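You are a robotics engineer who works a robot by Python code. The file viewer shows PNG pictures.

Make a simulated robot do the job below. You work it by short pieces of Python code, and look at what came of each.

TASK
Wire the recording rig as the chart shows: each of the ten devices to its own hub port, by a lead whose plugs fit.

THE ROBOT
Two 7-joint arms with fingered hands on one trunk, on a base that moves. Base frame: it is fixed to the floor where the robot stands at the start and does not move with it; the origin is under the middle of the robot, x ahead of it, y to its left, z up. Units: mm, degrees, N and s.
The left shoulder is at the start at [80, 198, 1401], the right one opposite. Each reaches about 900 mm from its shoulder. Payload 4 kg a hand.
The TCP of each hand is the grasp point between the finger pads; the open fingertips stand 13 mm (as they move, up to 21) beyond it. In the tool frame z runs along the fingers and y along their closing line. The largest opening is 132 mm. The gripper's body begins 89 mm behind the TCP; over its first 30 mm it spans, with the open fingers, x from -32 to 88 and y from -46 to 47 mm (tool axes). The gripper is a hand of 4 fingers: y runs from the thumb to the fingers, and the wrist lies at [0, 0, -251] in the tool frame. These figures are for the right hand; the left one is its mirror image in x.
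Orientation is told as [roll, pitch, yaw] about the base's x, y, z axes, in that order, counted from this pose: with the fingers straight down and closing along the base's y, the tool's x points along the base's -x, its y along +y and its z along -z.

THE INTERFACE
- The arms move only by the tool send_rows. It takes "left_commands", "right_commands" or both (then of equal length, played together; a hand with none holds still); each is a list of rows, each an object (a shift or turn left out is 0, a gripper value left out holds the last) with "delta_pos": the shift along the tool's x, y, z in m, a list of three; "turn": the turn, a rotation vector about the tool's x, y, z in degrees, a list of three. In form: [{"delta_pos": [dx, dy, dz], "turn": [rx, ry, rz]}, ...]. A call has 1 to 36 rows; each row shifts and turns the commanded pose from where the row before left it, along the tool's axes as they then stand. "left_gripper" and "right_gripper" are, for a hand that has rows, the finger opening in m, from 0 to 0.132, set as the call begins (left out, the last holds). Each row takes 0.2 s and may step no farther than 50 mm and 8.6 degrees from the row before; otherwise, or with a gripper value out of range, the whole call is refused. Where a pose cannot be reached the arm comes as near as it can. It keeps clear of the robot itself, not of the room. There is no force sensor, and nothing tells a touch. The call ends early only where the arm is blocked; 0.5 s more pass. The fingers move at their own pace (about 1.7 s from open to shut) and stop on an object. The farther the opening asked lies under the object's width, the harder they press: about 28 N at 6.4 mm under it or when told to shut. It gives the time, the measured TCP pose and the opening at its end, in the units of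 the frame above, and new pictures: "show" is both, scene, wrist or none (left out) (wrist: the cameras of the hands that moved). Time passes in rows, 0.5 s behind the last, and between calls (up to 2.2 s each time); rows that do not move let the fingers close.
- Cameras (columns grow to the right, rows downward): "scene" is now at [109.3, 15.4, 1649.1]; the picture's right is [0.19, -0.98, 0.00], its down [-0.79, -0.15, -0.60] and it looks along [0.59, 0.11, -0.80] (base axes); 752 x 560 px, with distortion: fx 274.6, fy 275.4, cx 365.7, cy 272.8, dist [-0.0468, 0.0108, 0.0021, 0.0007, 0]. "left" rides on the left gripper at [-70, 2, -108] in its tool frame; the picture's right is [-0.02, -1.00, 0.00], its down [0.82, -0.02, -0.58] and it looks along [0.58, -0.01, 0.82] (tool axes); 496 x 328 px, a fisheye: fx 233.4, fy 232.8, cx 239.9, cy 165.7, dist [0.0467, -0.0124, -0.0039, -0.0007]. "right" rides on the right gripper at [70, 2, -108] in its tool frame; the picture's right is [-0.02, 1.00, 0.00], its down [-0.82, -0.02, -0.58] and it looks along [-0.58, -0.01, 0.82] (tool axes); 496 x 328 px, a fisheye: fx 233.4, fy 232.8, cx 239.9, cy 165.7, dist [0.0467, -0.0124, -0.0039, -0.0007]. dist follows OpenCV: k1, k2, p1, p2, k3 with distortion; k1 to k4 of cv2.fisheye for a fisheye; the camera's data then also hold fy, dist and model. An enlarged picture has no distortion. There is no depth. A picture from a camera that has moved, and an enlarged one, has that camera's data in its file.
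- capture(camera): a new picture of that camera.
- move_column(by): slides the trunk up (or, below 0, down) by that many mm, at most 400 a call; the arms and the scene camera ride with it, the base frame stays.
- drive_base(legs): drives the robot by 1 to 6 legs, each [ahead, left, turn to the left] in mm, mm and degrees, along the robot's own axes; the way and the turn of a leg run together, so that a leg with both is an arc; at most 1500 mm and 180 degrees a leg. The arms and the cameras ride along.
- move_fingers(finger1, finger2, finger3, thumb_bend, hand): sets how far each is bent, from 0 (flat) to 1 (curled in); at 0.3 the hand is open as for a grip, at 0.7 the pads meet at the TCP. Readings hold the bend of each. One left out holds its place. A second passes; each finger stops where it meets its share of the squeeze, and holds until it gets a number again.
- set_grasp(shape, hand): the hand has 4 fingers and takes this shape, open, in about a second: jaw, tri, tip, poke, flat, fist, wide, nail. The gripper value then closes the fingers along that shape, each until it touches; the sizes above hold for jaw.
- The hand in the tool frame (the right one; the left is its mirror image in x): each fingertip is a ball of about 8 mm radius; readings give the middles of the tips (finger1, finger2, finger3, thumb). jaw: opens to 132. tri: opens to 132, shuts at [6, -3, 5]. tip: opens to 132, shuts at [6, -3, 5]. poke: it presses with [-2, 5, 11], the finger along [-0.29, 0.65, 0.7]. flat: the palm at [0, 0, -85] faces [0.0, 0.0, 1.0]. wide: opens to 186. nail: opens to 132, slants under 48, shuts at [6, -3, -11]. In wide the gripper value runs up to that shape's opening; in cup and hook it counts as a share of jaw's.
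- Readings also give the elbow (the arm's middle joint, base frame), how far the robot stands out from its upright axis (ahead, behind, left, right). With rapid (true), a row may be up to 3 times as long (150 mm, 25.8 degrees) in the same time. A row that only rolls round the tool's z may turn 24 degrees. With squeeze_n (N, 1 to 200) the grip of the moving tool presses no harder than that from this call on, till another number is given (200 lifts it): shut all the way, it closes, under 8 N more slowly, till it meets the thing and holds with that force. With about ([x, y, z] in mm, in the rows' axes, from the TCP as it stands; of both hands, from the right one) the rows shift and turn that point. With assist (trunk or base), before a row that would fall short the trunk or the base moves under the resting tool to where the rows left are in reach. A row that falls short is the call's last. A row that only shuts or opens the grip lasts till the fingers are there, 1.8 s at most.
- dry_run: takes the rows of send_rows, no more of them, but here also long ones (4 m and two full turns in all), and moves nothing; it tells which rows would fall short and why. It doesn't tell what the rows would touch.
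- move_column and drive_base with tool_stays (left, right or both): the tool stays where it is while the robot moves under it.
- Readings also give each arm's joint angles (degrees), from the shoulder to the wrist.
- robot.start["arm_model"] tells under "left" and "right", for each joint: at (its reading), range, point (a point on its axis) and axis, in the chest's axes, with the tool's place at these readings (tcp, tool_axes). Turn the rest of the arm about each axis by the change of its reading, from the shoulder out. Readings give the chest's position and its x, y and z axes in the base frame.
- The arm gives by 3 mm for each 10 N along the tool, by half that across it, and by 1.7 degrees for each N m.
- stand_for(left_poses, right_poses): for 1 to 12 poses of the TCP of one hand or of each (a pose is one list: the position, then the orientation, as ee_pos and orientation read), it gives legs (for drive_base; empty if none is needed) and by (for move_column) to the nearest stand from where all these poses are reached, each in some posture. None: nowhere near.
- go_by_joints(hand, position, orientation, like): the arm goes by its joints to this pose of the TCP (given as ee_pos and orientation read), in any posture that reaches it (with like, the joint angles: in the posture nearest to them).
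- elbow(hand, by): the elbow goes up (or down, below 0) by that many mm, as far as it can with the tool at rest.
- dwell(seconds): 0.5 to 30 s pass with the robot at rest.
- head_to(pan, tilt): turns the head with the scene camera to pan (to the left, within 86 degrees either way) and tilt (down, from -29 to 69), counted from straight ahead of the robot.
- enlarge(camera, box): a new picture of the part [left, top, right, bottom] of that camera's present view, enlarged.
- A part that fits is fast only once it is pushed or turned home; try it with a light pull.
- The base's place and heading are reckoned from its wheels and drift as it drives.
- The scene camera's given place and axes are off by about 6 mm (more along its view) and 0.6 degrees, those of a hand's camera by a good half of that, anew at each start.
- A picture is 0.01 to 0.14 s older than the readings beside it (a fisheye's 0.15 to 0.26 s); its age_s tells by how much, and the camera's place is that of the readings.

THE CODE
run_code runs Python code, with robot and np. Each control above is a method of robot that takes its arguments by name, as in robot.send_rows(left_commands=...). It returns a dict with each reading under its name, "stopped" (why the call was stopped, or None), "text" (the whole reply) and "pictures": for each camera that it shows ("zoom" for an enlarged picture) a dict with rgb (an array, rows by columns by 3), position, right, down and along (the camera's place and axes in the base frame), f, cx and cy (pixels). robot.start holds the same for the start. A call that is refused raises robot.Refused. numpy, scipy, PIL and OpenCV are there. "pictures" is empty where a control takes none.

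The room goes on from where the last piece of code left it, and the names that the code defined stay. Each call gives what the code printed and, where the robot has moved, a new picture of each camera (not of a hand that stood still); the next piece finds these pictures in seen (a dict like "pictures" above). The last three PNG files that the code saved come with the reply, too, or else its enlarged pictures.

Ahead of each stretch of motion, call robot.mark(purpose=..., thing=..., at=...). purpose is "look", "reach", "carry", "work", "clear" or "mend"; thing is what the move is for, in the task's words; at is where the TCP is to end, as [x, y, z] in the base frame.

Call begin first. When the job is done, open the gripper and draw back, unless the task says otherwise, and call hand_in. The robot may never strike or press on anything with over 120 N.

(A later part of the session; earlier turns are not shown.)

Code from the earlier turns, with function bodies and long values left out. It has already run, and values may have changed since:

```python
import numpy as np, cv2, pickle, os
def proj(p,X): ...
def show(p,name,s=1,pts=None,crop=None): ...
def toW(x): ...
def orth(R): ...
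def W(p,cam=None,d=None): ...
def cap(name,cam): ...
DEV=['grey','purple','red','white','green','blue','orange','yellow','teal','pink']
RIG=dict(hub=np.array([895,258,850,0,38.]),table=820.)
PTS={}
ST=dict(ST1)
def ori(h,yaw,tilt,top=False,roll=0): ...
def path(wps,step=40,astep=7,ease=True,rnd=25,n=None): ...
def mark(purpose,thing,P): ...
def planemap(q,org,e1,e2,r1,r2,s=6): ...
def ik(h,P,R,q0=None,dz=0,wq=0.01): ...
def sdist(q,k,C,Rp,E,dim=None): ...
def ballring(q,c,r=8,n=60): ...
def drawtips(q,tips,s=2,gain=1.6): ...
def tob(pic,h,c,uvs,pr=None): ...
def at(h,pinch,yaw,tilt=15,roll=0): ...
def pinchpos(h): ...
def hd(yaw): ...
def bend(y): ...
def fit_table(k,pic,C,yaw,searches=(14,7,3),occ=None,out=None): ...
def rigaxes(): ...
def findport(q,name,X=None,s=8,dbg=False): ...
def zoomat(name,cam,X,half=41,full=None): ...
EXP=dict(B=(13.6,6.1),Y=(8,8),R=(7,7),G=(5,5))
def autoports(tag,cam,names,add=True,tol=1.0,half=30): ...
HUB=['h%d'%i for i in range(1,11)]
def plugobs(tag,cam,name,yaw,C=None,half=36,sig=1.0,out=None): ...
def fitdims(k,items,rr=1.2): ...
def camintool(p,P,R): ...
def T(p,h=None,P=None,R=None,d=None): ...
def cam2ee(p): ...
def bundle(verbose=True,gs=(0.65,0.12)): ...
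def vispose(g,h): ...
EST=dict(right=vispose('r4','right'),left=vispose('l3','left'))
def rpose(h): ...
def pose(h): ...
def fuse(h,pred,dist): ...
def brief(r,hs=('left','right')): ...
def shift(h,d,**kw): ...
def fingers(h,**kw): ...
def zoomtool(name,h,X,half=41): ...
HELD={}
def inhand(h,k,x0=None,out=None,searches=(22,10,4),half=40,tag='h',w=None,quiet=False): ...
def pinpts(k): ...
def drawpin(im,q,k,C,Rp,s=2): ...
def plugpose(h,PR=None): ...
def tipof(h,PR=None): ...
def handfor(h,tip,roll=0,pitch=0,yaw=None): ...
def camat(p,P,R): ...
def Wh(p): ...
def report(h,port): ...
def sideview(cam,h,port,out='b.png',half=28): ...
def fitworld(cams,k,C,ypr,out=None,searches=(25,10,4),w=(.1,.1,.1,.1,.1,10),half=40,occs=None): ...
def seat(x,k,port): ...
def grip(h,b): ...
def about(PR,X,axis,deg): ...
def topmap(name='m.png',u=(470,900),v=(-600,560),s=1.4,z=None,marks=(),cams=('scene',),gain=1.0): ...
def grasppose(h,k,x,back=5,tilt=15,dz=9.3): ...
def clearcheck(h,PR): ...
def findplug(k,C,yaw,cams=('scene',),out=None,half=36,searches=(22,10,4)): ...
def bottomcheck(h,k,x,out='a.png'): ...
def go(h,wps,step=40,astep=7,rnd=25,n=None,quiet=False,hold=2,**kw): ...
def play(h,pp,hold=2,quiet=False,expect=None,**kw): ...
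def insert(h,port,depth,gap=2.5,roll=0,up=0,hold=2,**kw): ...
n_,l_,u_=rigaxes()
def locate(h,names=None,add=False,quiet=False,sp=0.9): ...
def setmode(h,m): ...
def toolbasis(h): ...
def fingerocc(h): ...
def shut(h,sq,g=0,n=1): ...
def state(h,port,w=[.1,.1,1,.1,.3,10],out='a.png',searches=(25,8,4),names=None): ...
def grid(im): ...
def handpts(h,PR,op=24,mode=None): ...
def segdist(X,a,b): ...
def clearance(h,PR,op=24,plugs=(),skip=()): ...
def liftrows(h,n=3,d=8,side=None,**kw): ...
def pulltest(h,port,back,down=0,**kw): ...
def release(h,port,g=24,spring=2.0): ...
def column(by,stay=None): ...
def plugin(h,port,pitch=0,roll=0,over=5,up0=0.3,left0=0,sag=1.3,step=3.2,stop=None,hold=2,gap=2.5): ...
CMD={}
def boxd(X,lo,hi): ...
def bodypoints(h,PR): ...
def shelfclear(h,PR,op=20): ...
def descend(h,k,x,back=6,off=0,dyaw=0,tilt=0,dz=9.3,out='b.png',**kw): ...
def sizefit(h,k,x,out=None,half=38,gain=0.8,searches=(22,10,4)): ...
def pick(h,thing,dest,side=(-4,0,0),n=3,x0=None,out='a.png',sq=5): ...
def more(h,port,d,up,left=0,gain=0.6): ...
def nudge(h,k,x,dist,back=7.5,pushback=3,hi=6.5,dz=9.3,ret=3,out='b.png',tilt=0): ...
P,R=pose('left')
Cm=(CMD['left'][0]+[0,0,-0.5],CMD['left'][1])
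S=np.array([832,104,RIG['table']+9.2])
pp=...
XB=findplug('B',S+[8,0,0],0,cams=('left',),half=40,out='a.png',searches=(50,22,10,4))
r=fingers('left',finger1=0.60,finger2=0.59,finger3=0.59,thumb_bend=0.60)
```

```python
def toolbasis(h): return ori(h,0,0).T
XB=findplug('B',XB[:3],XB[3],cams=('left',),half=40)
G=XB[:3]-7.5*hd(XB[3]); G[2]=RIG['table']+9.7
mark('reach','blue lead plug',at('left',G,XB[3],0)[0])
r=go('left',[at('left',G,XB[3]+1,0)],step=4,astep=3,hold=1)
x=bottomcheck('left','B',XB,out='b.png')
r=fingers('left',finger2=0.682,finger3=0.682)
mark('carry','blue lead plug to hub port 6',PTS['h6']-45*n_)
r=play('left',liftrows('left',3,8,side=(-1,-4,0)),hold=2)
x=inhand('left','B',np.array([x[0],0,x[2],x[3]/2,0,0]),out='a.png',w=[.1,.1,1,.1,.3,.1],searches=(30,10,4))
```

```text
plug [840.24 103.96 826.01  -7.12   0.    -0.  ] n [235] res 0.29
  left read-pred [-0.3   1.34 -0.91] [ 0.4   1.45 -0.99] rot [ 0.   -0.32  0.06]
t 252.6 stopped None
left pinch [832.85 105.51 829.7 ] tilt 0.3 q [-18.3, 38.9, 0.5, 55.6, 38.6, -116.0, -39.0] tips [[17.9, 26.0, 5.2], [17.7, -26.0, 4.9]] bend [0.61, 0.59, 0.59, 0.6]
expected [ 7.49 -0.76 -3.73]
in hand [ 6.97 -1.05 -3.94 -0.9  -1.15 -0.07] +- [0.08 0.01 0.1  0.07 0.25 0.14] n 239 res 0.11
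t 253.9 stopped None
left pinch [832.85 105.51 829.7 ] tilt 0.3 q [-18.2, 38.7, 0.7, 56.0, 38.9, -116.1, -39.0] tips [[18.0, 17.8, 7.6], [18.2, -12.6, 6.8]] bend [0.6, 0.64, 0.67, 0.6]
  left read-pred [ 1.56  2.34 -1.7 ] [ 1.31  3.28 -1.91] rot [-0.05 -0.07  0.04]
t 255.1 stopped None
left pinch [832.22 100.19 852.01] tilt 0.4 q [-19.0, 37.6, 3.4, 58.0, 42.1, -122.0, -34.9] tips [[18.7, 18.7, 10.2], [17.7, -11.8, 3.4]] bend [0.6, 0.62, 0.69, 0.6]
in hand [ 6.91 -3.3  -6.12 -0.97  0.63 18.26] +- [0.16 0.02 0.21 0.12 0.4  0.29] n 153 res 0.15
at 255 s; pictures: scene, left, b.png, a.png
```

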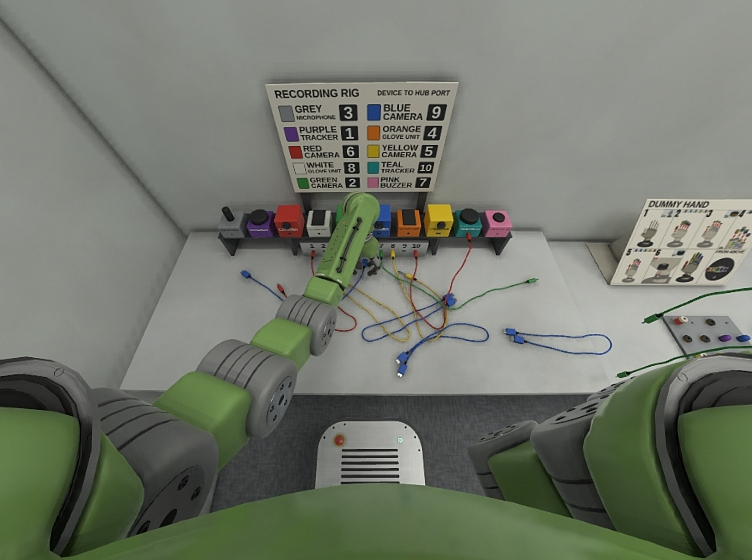

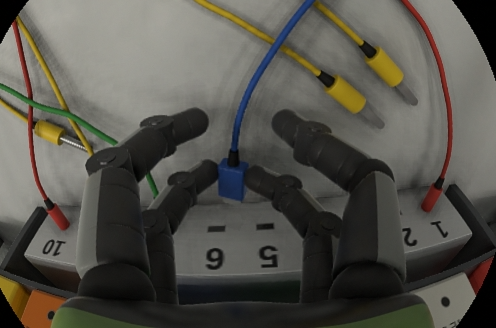

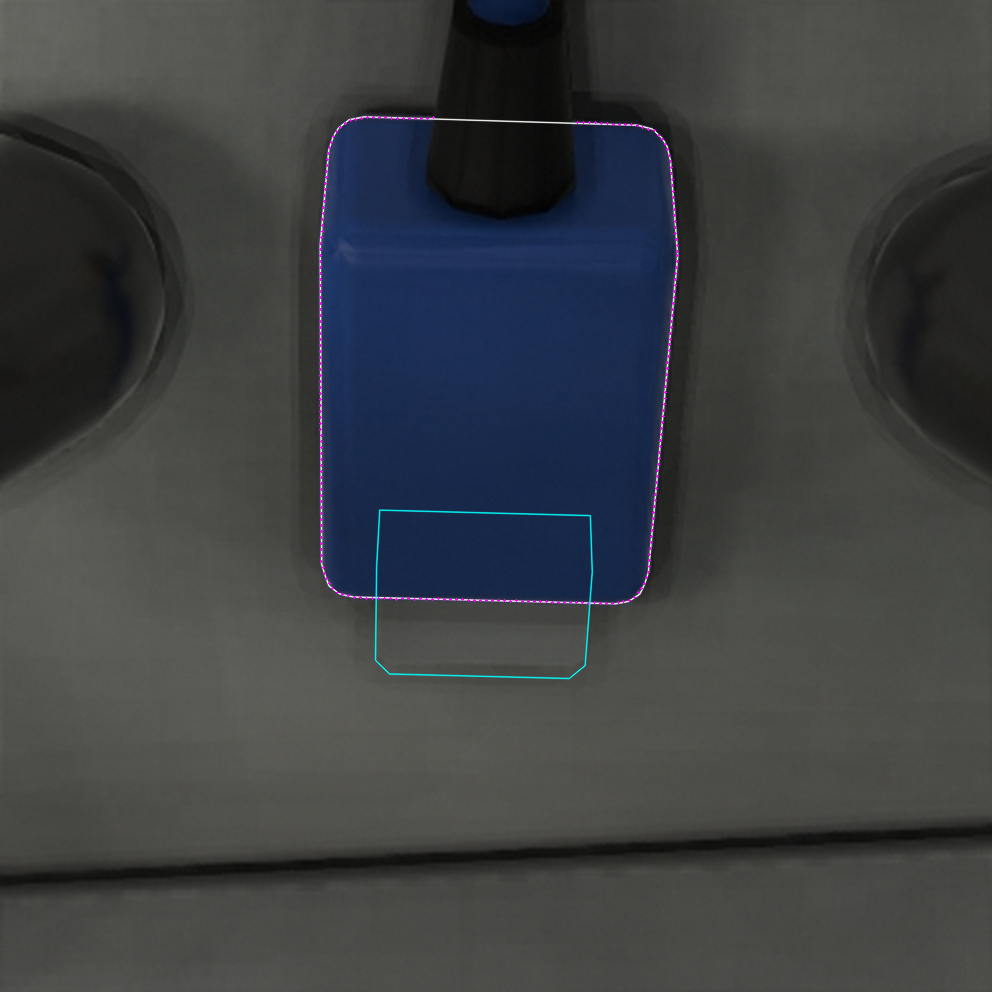

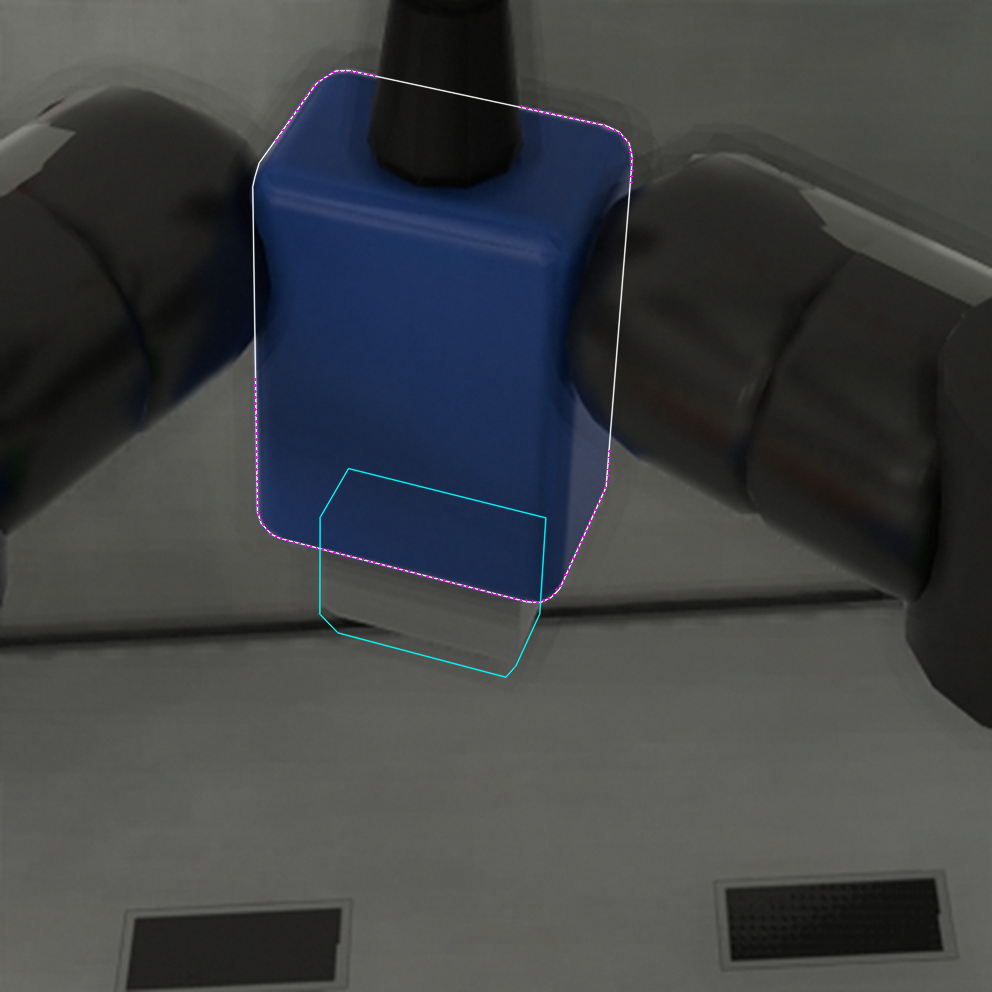

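```python
fin=handfor('left',PTS['h6']+10.5*n_,pitch=2.0); clearance('left',fin,14); print(ik('left',*fin))
tgt=handfor('left',PTS['h6']-6*n_,pitch=2.0)
mark('carry','blue lead plug to hub port 6',tgt[0])
r=go('left',[(tgt[0]+[-5,4,5],tgt[1]),tgt],step=12,astep=6,rnd=6,hold=2)
e=state('left','h6',w=[.1,.1,1,.1,.3,.1])
```

```text
clearance {'face': 7.0, 'table': 20.4, 'h7': 15.6}
(array([ -11.91,   42.69,   -0.26,   51.67,   52.39, -108.21,  -43.01]), np.float64(0.0014561879067714724))
  left read-pred [-0.63 -2.65  0.58] [-2.   -1.86 -0.42] rot [0.17 0.08 0.12]
t 256.8 stopped None
left pinch [848.37  82.2  854.12] tilt 18.1 q [-12.7, 36.9, 3.2, 57.7, 54.5, -112.8, -38.8] tips [[18.7, 18.7, 10.2], [18.7, -10.3, 3.8]] bend [0.6, 0.62, 0.69, 0.6]
in hand [ 7.   -3.46 -6.35 -1.08 -0.05 17.29] +- [0.17 0.02 0.22 0.13 0.45 0.3 ] n 145 res 0.13
locate ['h2', 'h6', 'orange'] corr [-1.43 -1.5   1.92  0.03 -0.04 -0.04] +- [0.09 0.12 0.11] max res 0.3
tip-port (in,left,up) [-7.85 -2.71  1.49] yaw -0.2 pitch 1.3 roll -0.8
pinch [846.94  80.69 856.05] tips [[-18.0, 24.9, 5.3], [18.7, 18.7, 10.2], [18.7, -10.3, 3.8], [-18.4, -24.2, 4.2]]
at 258 s; pictures: scene, left, a.png
```

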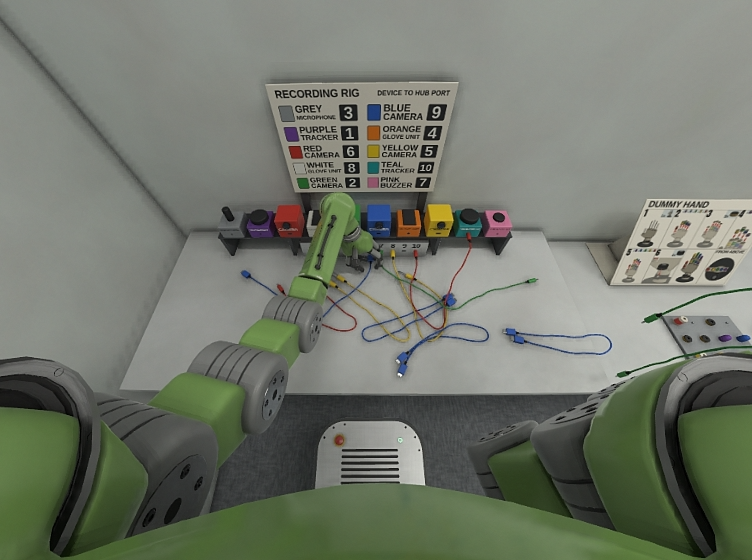

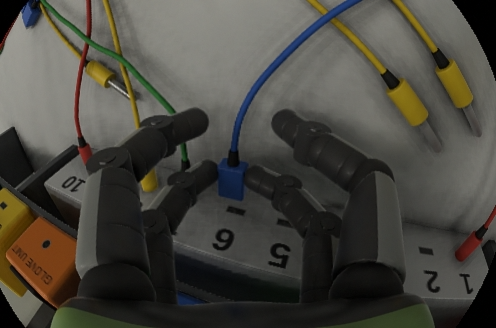

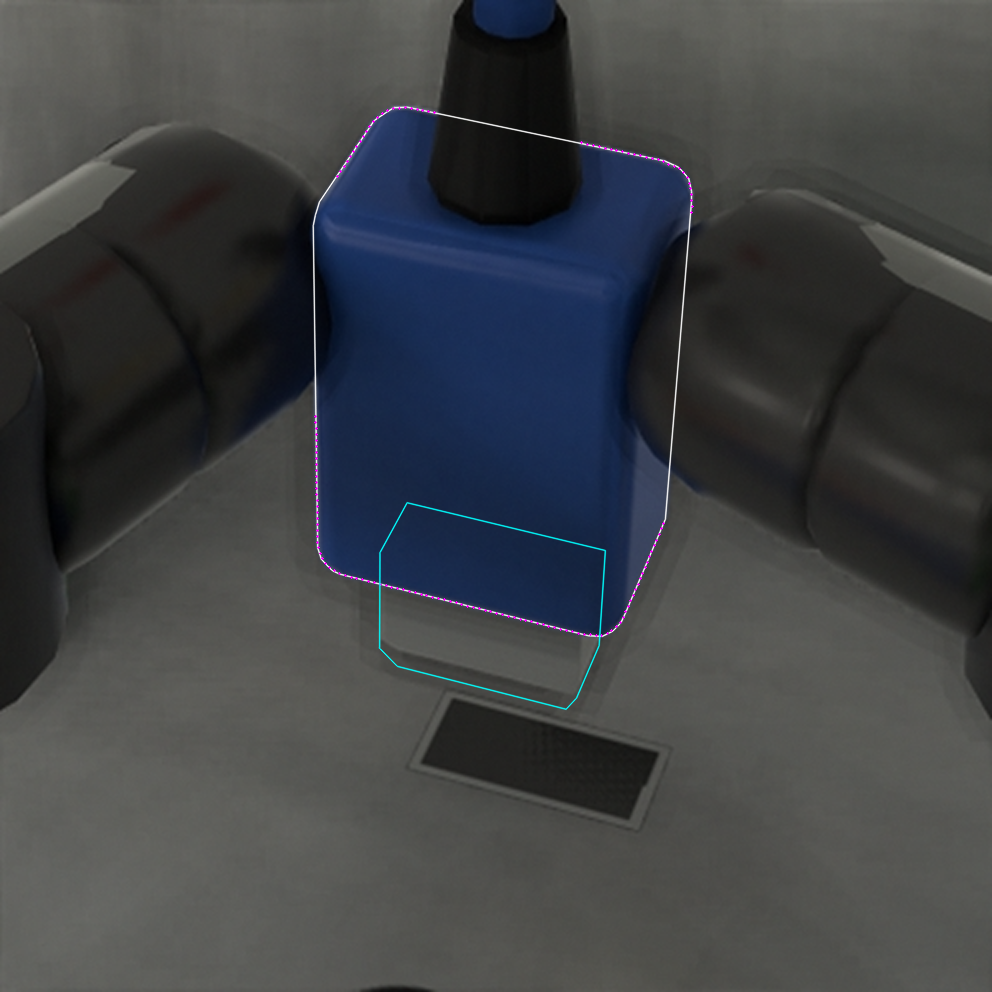

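```python
def portsize(h,names):
    P,R=pose(h); full=camat(cap('_f'+h,h),P,R)
    for n in names:
        p=zoomat('_ps',h,PTS[n],24,full)
        if p is None: continue
        q=camat(p,P,R); n_,l_,u_=rigaxes(); s=16
        im=planemap(q,PTS[n],-l_,-u_,(-13,13),(-9,9),s).astype(float).max(2)
        f=findport(q,n,s=16); print(n,None if f is None else (np.round(f[1],2),np.round(f[2],2)),'range %.0f'%np.linalg.norm(PTS[n]-q['position']))
print(EXP); portsize('left',['h2','h3','h4','h5','h6','h9','orange'])
print(toW(ST['left_ee_pos'])-pose('left')[0])
```

```text
{'B': (13.6, 6.1), 'Y': (8, 8), 'R': (7, 7), 'G': (5, 5)}
h2 (array([13.44,  5.75]), array([-0.05, -0.03])) range 207
h3 None range 188
h4 None range 175
h5 (array([12.38,  5.88]), array([ 1.58, -0.22])) range 170
h6 (array([13.44,  5.75]), array([0.02, 0.04])) range 173
h9 None range 226
orange (array([7.88, 7.81]), array([-0.03, -0.01])) range 201
[ 1.35 -0.21 -1.37]
at 258 s; pictures: 1455_zoom.png, 1456_zoom.png, 1457_zoom.png
```

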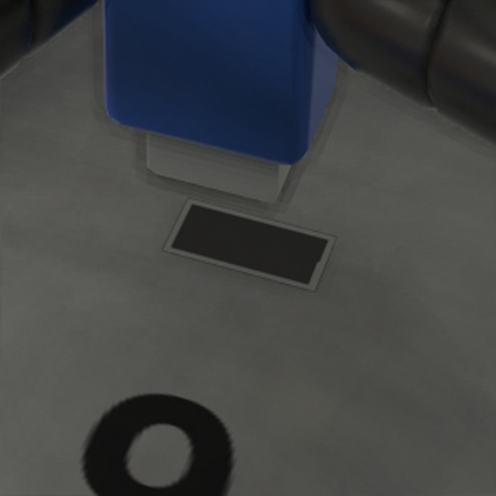

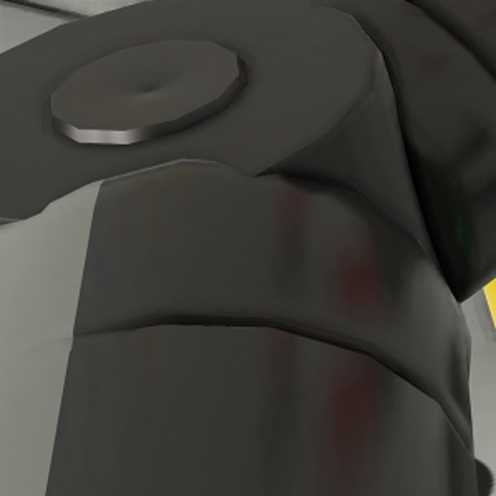

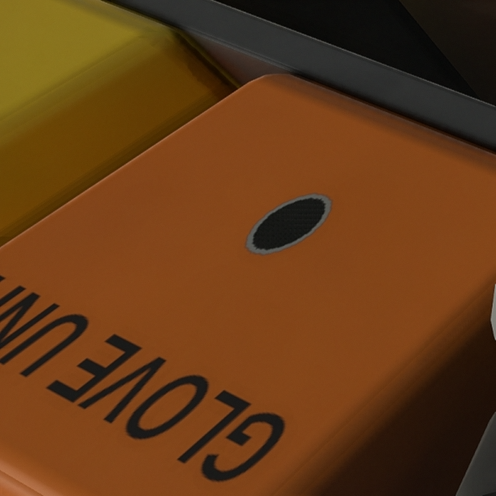

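```python
r=plugin('left','h6',pitch=1.8,up0=0.0,stop=4.5,gap=2.0)
e=state('left','h6',w=[.1,.1,1,.1,.3,.1]); print('cmd-actual',CMD['left'][0]-pose('left')[0])
```

```text
left read-pred [-0.53 -0.29 -1.  ] [-0.1   1.72 -0.86] rot [-0.19  0.09 -0.41]
t 260.0 stopped None
left pinch [859.1   83.23 854.18] tilt 17.6 q [-12.5, 40.0, 1.6, 54.1, 52.4, -110.0, -41.3] tips [[18.4, 20.1, 10.0], [18.7, -10.3, 3.8]] bend [0.6, 0.61, 0.69, 0.6]
chest [0.0019, -0.0011, 1.0]
in hand [ 6.21 -3.63 -6.26 -0.9  -1.06 17.29] +- [0.16 0.02 0.21 0.12 0.4  0.28] n 154 res 0.17
locate ['h2', 'h6', 'orange'] corr [-1.04 -1.26  1.09  0.21  0.18  0.3 ] +- [0.15 0.16 0.15] max res 8.5
tip-port (in,left,up) [ 2.49 -1.25  0.39] yaw -0.2 pitch 0.5 roll 0.0
pinch [858.05  82.08 855.21] tips [[-18.0, 24.9, 5.3], [18.4, 20.1, 10.0], [18.7, -10.3, 3.8], [-18.4, -24.2, 4.2]]
cmd-actual [ 1.18  0.95 -0.68]
at 260 s; pictures: scene, left, a.png
```

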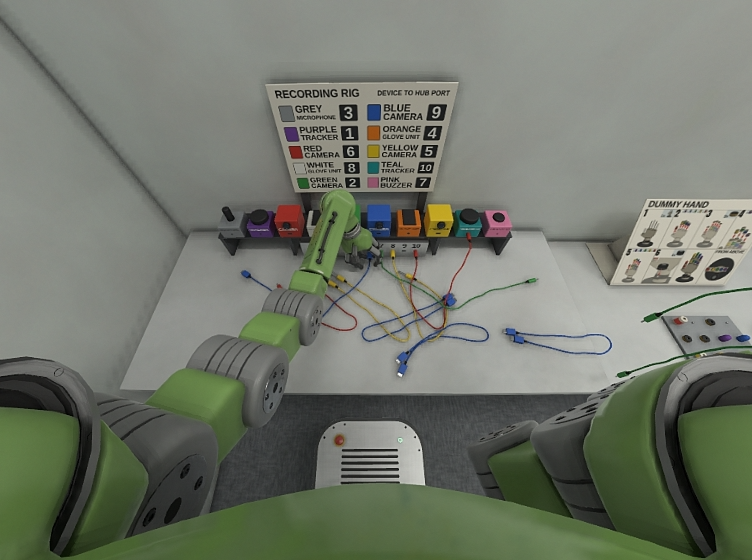

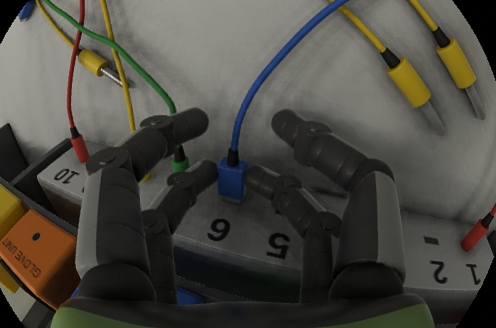

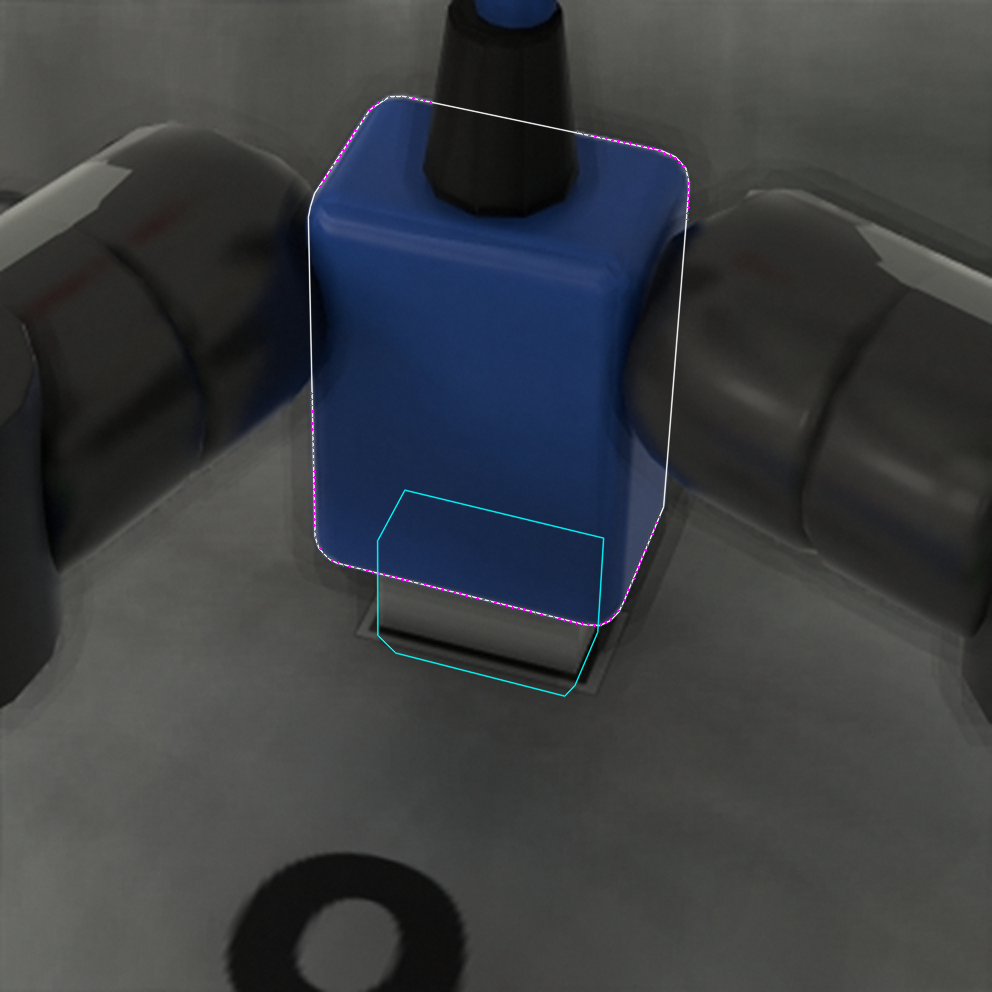

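```python
P1,R1=rpose('left'); P2,R2=cam2ee(cap('_fleft','left')); EST['left']=((P1+P2)/2+[-1.3,0,1.4],orth(R1+R2))
_state=state
def state(h,port,w=None,out='a.png',searches=(25,8,4),names=None):
    k=HELD[h][0]; w=[.1,.1,1,.1,.3,.1 if k=='B' else 10] if w is None else w
    x=inhand(h,k,out=out,w=w,searches=searches)
    d=(tipof(h)[0]-PTS[port])@n_
    names=[n for n in (names or HUB+DEV) if not(n==port and d>-4.5)]
    locate(h,names); e=report(h,port); print('pinch',pinchpos(h),'tips',ST[h+'_fingertips']); return e
locate('left',['h2','h3','h4','h9','orange','yellow','blue']); report('left','h6'); print('cmd-actual',CMD['left'][0]-pose('left')[0])
q=zoomtool('pin','left',pose('left')[1].T@(PTS['h6']-pose('left')[0]),18); q['rgb']=np.clip(q['rgb']*1.8,0,255).astype(np.uint8); show(q,'a.png',s=2)
```

```text
locate ['h2', 'orange'] corr [ 0.56 -0.42 -0.24  0.02 -0.   -0.02] +- [0.1  0.24 0.12] max res 0.1
tip-port (in,left,up) [ 2.61 -0.24  0.16] yaw -0.6 pitch 0.7 roll -0.2
cmd-actual [ 1.04 -0.34 -0.28]
at 260 s; pictures: a.png
```

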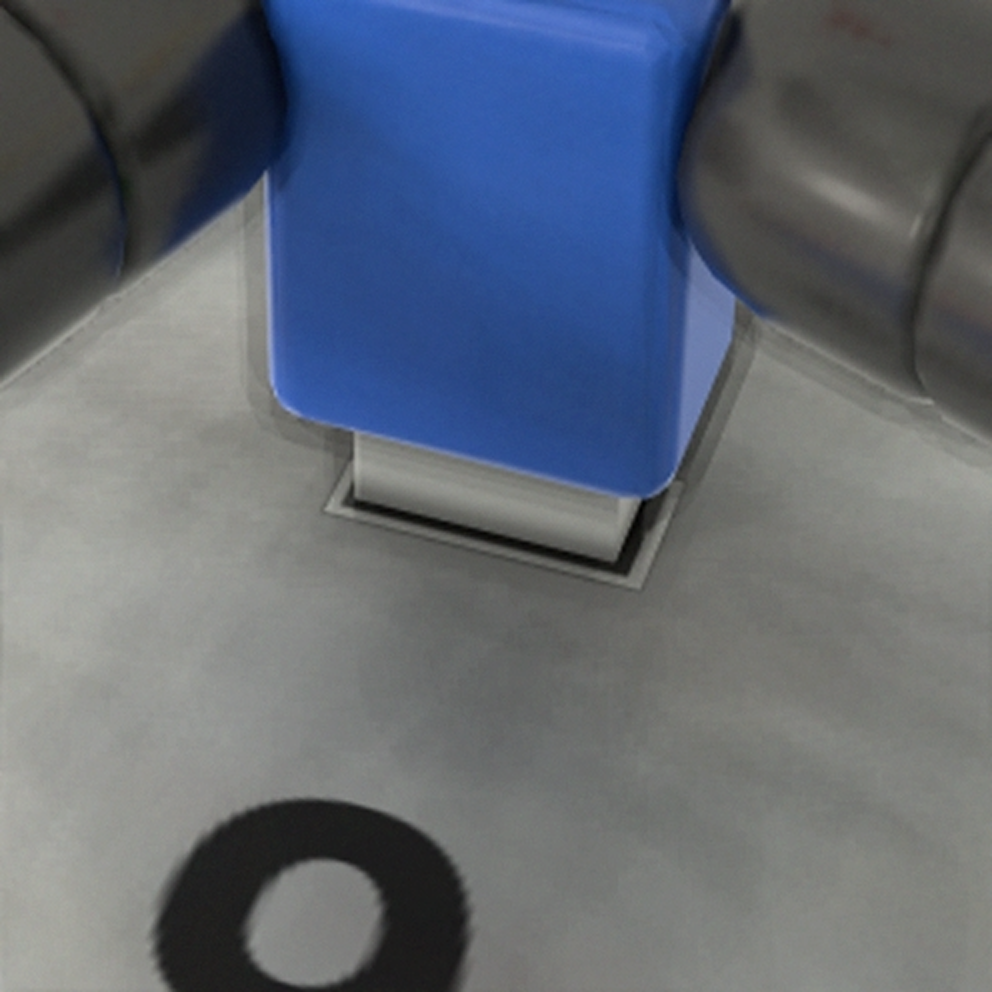

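```python
def push(h,port,d,up,left=0,exp=None,step=3.0,names=None,pw=2.0):
    P,R=pose(h); n=int(np.ceil(d/step)); t=np.linspace(0,1,n+1); v=d*n_+up*u_+left*l_
    pp=[(P+a*d*n_+a**pw*up*u_+a*left*l_,R) for a in t]
    r=play(h,pp,hold=2,expect=(P+(d if exp is None else exp)*n_,R),quiet=True); CMD[h]=(CMD[h][0]+v,CMD[h][1]); print('chest',ST['chest axes'][2])
    e=state(h,port,names=names); print('cmd-actual',CMD[h][0]-pose(h)[0]); return e
e=push('left','h6',12.5,1.8,exp=8.5)
```

```text
left read-pred [ 6.14 -0.73  0.02] [ 6.09 -0.5  -0.43] rot [ 0.5  -0.43  0.23]
chest [0.0019, -0.0013, 1.0]
in hand [ 0.15 -1.89 -6.33 -6.66 -1.04  0.71] +- [0.66 0.29 1.01 0.34 3.33 4.35] n 53 res 0.16
locate ['h2', 'orange'] corr [-1.27 -0.68  1.46 -0.02 -0.01 -0.01] +- [0.1  0.24 0.11] max res 0.1
tip-port (in,left,up) [ 9.55 -1.78  1.61] yaw -5.9 pitch 2.8 roll -15.9
pinch [871.28  82.   856.26] tips [[-18.0, 24.9, 5.3], [18.1, 15.8, 9.7], [17.8, -11.1, 5.0], [-18.4, -24.2, 4.2]]
cmd-actual [0.5  0.87 0.25]
at 262 s; pictures: scene, left, a.png
```

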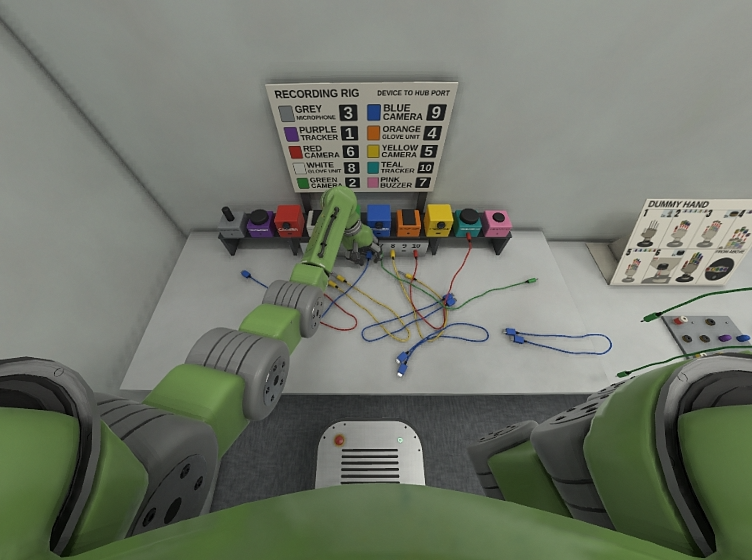

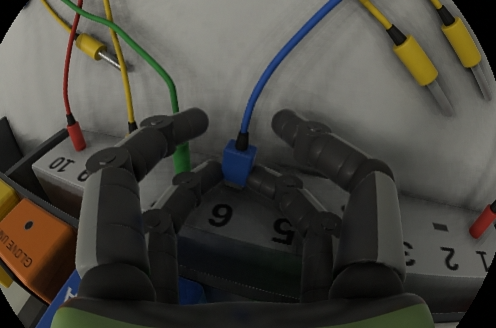

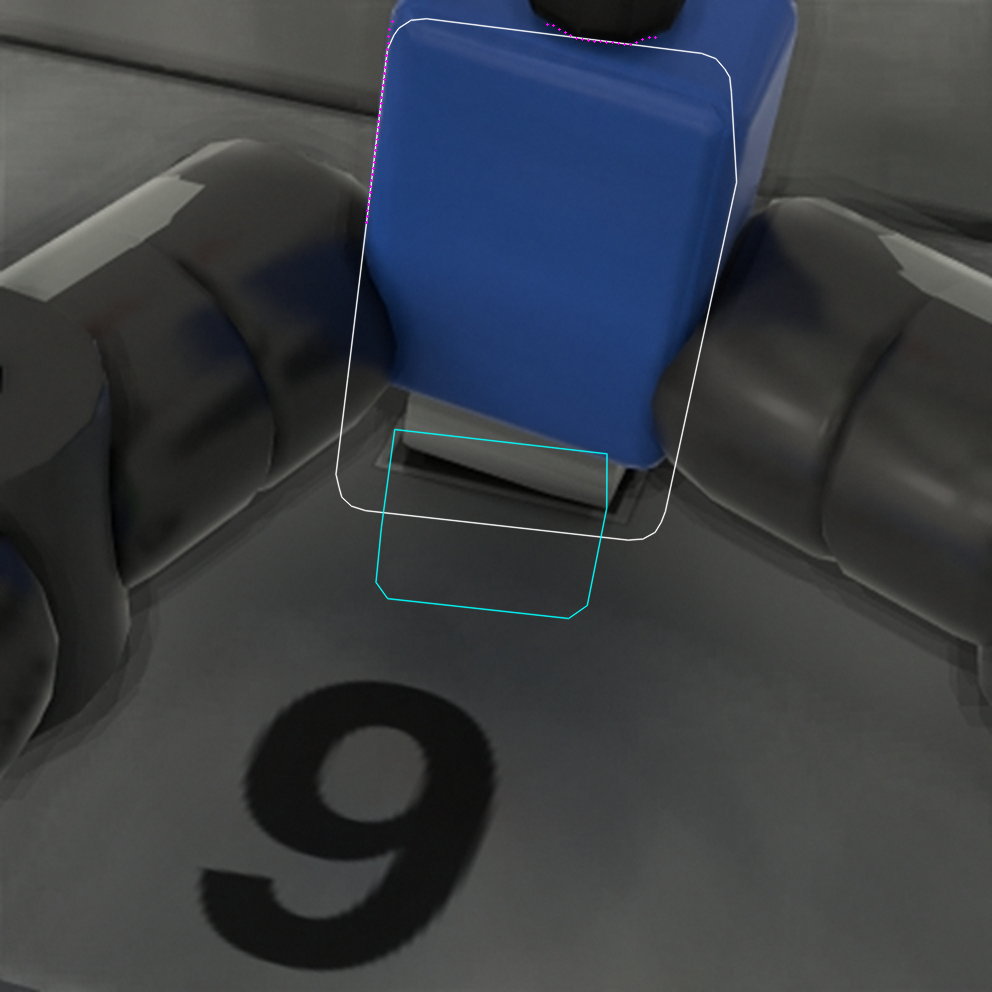

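```python
P,R=pose('left'); S=np.array([848,98,RIG['table']+12.5])
mark('mend','blue lead plug: set down to grip anew',at('left',S,0,0)[0])
r=go('left',[(P-13*n_,R),at('left',[850,96,845],-3,1,roll=-9),at('left',S,-4,0,roll=-3)],step=8,astep=4,rnd=6,hold=1)
r=fingers('left',finger2=0.57,finger3=0.57); HELD.pop('left',None)
locate('left')
XB=findplug('B',S+[-7,0,0],-6,cams=('left',),half=48,out='a.png',searches=(80,40,15,5))
portsize('left',['green'])
q=W(zoomat('kz','scene',np.array([860,100,900.]),41)); show(q,'b.png',s=1.5,pts=[proj(q,PTS[n]) for n in('green','blue','white','h4','h9','orange')])
```

```text
left read-pred [ 2.09 -1.19  0.5 ] [2.61 0.47 0.91] rot [-0.58  0.56  0.29]
t 264.0 stopped None
left pinch [849.03  97.87 832.97] tilt 3.7 q [-17.0, 43.9, -0.2, 48.2, 40.0, -111.5, -40.2] tips [[17.8, 18.5, 9.4], [17.9, -10.1, 4.8]] bend [0.6, 0.63, 0.69, 0.6]
t 265.2 stopped None
left pinch [849.03  97.87 832.97] tilt 3.7 q [-17.0, 43.8, -0.2, 48.2, 40.0, -111.4, -40.2] tips [[18.5, 31.8, 6.9], [17.6, -30.3, 5.3]] bend [0.6, 0.55, 0.56, 0.6]
locate ['h2', 'h5', 'h6'] corr [-0.54 -0.64  0.59 -0.01 -0.    0.03] +- [0.17 0.09 0.15] max res 0.3
plug [842.53  96.01 826.01 -19.12   0.    -0.  ] n [210] res 0.26
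at 265 s; pictures: scene, left, a.png, b.png
```

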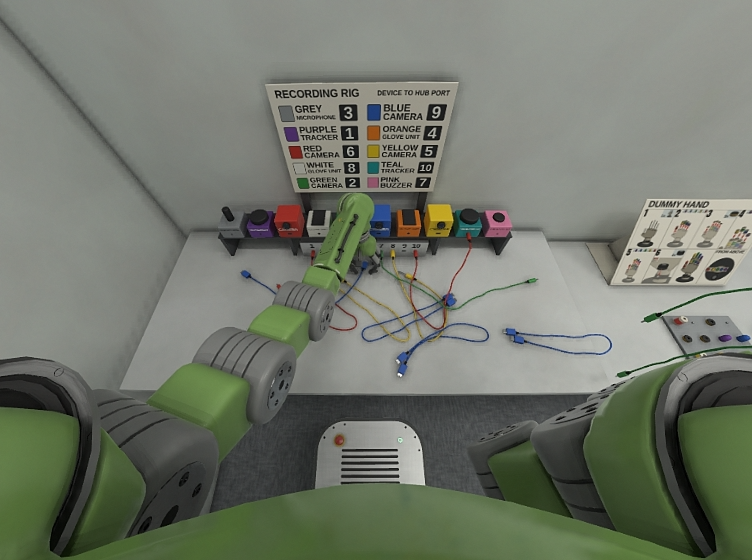

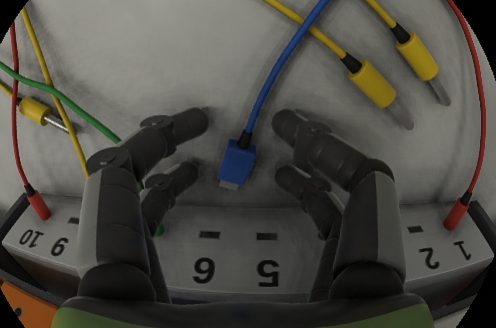

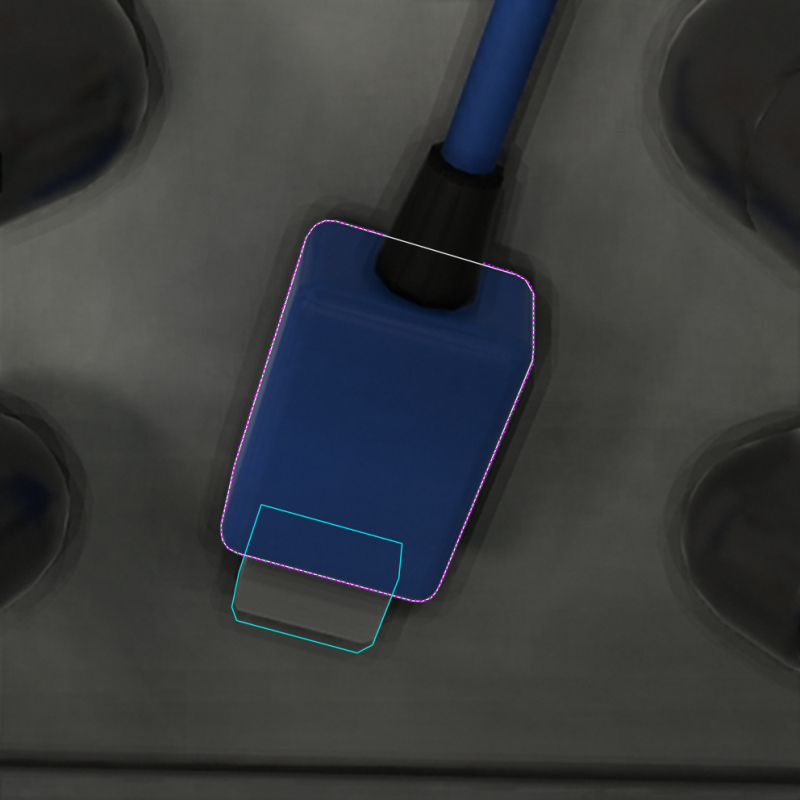

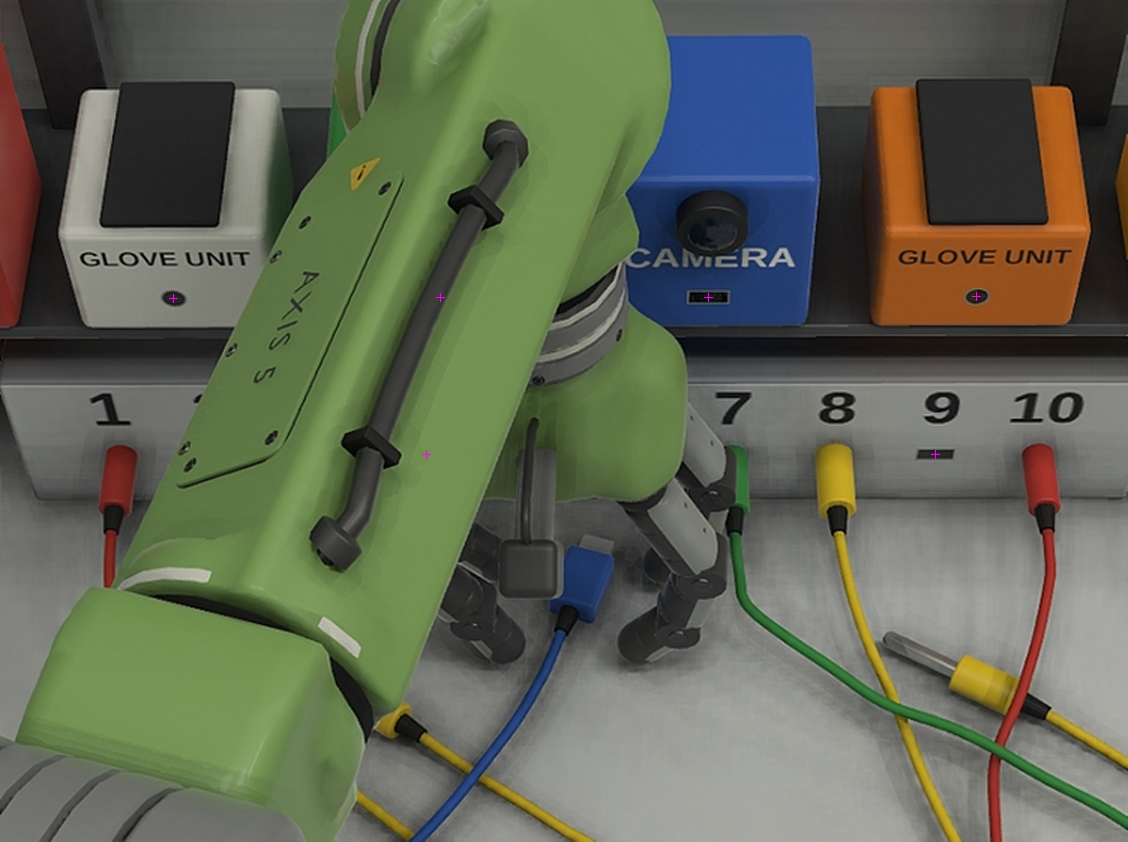

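```python
setmode('left','nail'); yw=XB[3]
G=XB[:3]-19.6*hd(yw); G[2]=RIG['table']+9.2
mark('reach','blue lead plug, by its sleeve',at('left',G,yw,0)[0])
r=go('left',[at('left',G+[10,-3,22],yw/2,0),at('left',G+[0,0,16],yw,0)],step=10,astep=5,rnd=6,hold=3,gl=22)
print(ST['left_shape'],ST['left_fingertips']); locate('left')
XB=sizefit('left','B',XB,out='a.png')
```

```text
left read-pred [ 0.37  1.44 -2.31] [ 1.36  1.65 -1.94] rot [ 0.06  0.09 -0.04]
t 267.1 stopped None
left pinch [824.41 103.1  844.53] tilt 0.1 q [-18.5, 36.3, 2.8, 56.6, 39.5, -117.5, -51.2] tips [[18.2, 18.7, -11.1], [17.8, -17.6, -11.1]] bend [0.7, 0.7, 0.7, 0.53]
nail [[-18.1, 18.1, -11.1], [18.2, 18.7, -11.1], [17.8, -17.6, -11.1], [-17.8, -19.0, -11.1]]
locate ['h2', 'h5', 'h6'] corr [-0.65 -0.01  0.22  0.05 -0.   -0.04] +- [0.17 0.13 0.16] max res 0.4
plug [842.47  96.05 826.41 -19.    -0.    -0.  ] n [239] res 0.33
height corr -0.32
plug [842.55  96.03 826.01 -19.    -0.    -0.  ] n [239] res 0.36
at 267 s; pictures: scene, left, a.png
```

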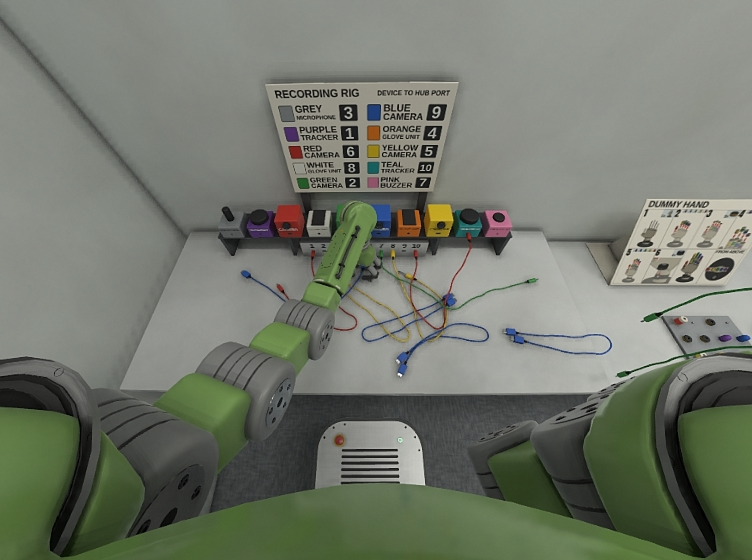

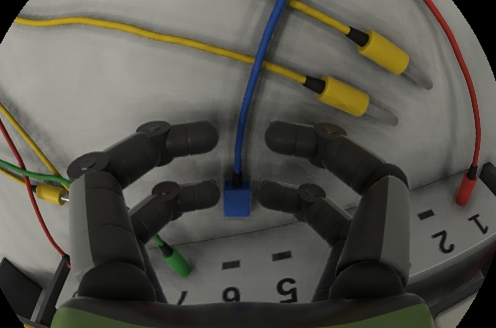

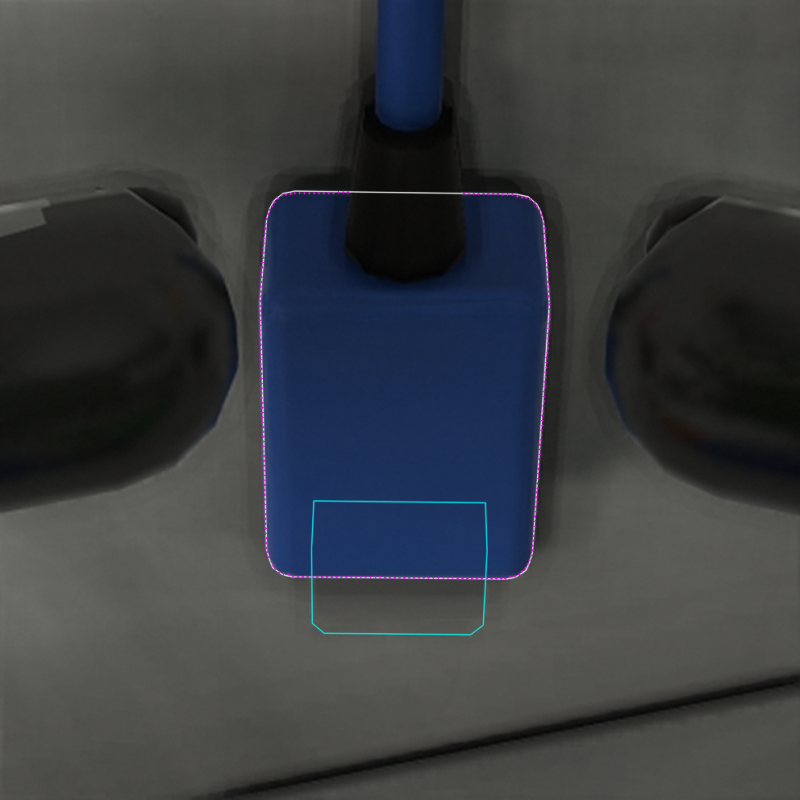

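```python
x=descend('left','B',XB,back=20.2,dz=9.0)
ok=abs(x[2]+3.5)<1.2 and 18.5<x[0]<21.5; print(ok)
if ok: x=pick('left','blue lead plug to hub port 6',PTS['h6']-60*n_,side=(0,-4,0))
```

```text
left read-pred [ 0.76  0.31 -0.11] [ 2.83  1.32 -0.45] rot [ 0.11  0.08 -0.12]
t 268.6 stopped None
left pinch [824.23 102.91 829.15] tilt 0.1 q [-18.5, 37.2, 1.2, 54.5, 37.3, -113.5, -53.3] tips [[17.9, 18.9, -10.8], [17.4, -18.7, -10.8]] bend [0.69, 0.69, 0.69, 0.53]
pinch-G [ 0.79  0.3  -0.16]
expected [19.56 -0.51 -3.1 ]
in hand [19.57  0.14 -2.89  0.16 -0.63 -0.07] +- [0.1  0.01 0.09 0.08 0.18 0.13] n 235 res 0.15
True
t 270.1 w 0.5 [[-18.3, 4.6, -10.2], [18.0, 8.9, -10.9], [17.9, -10.3, -11.2], [-18.8, -7.9, -9.1]]
  left read-pred [ 0.84 -0.16 -1.49] [ 0.88  1.43 -0.65] rot [-0.04 -0.08 -0.03]
t 271.9 w 0.1 [[-17.5, 5.5, -11.0], [18.2, 7.9, -12.0], [18.2, -7.2, -11.7], [-19.3, -7.0, -11.0]]
in hand [21.98  0.43 -3.69  0.34 -6.29 -0.29] +- [0.29 0.02 0.14 0.11 1.   0.25] n 136 res 0.11
at 272 s; pictures: scene, left, b.png, a.png
```

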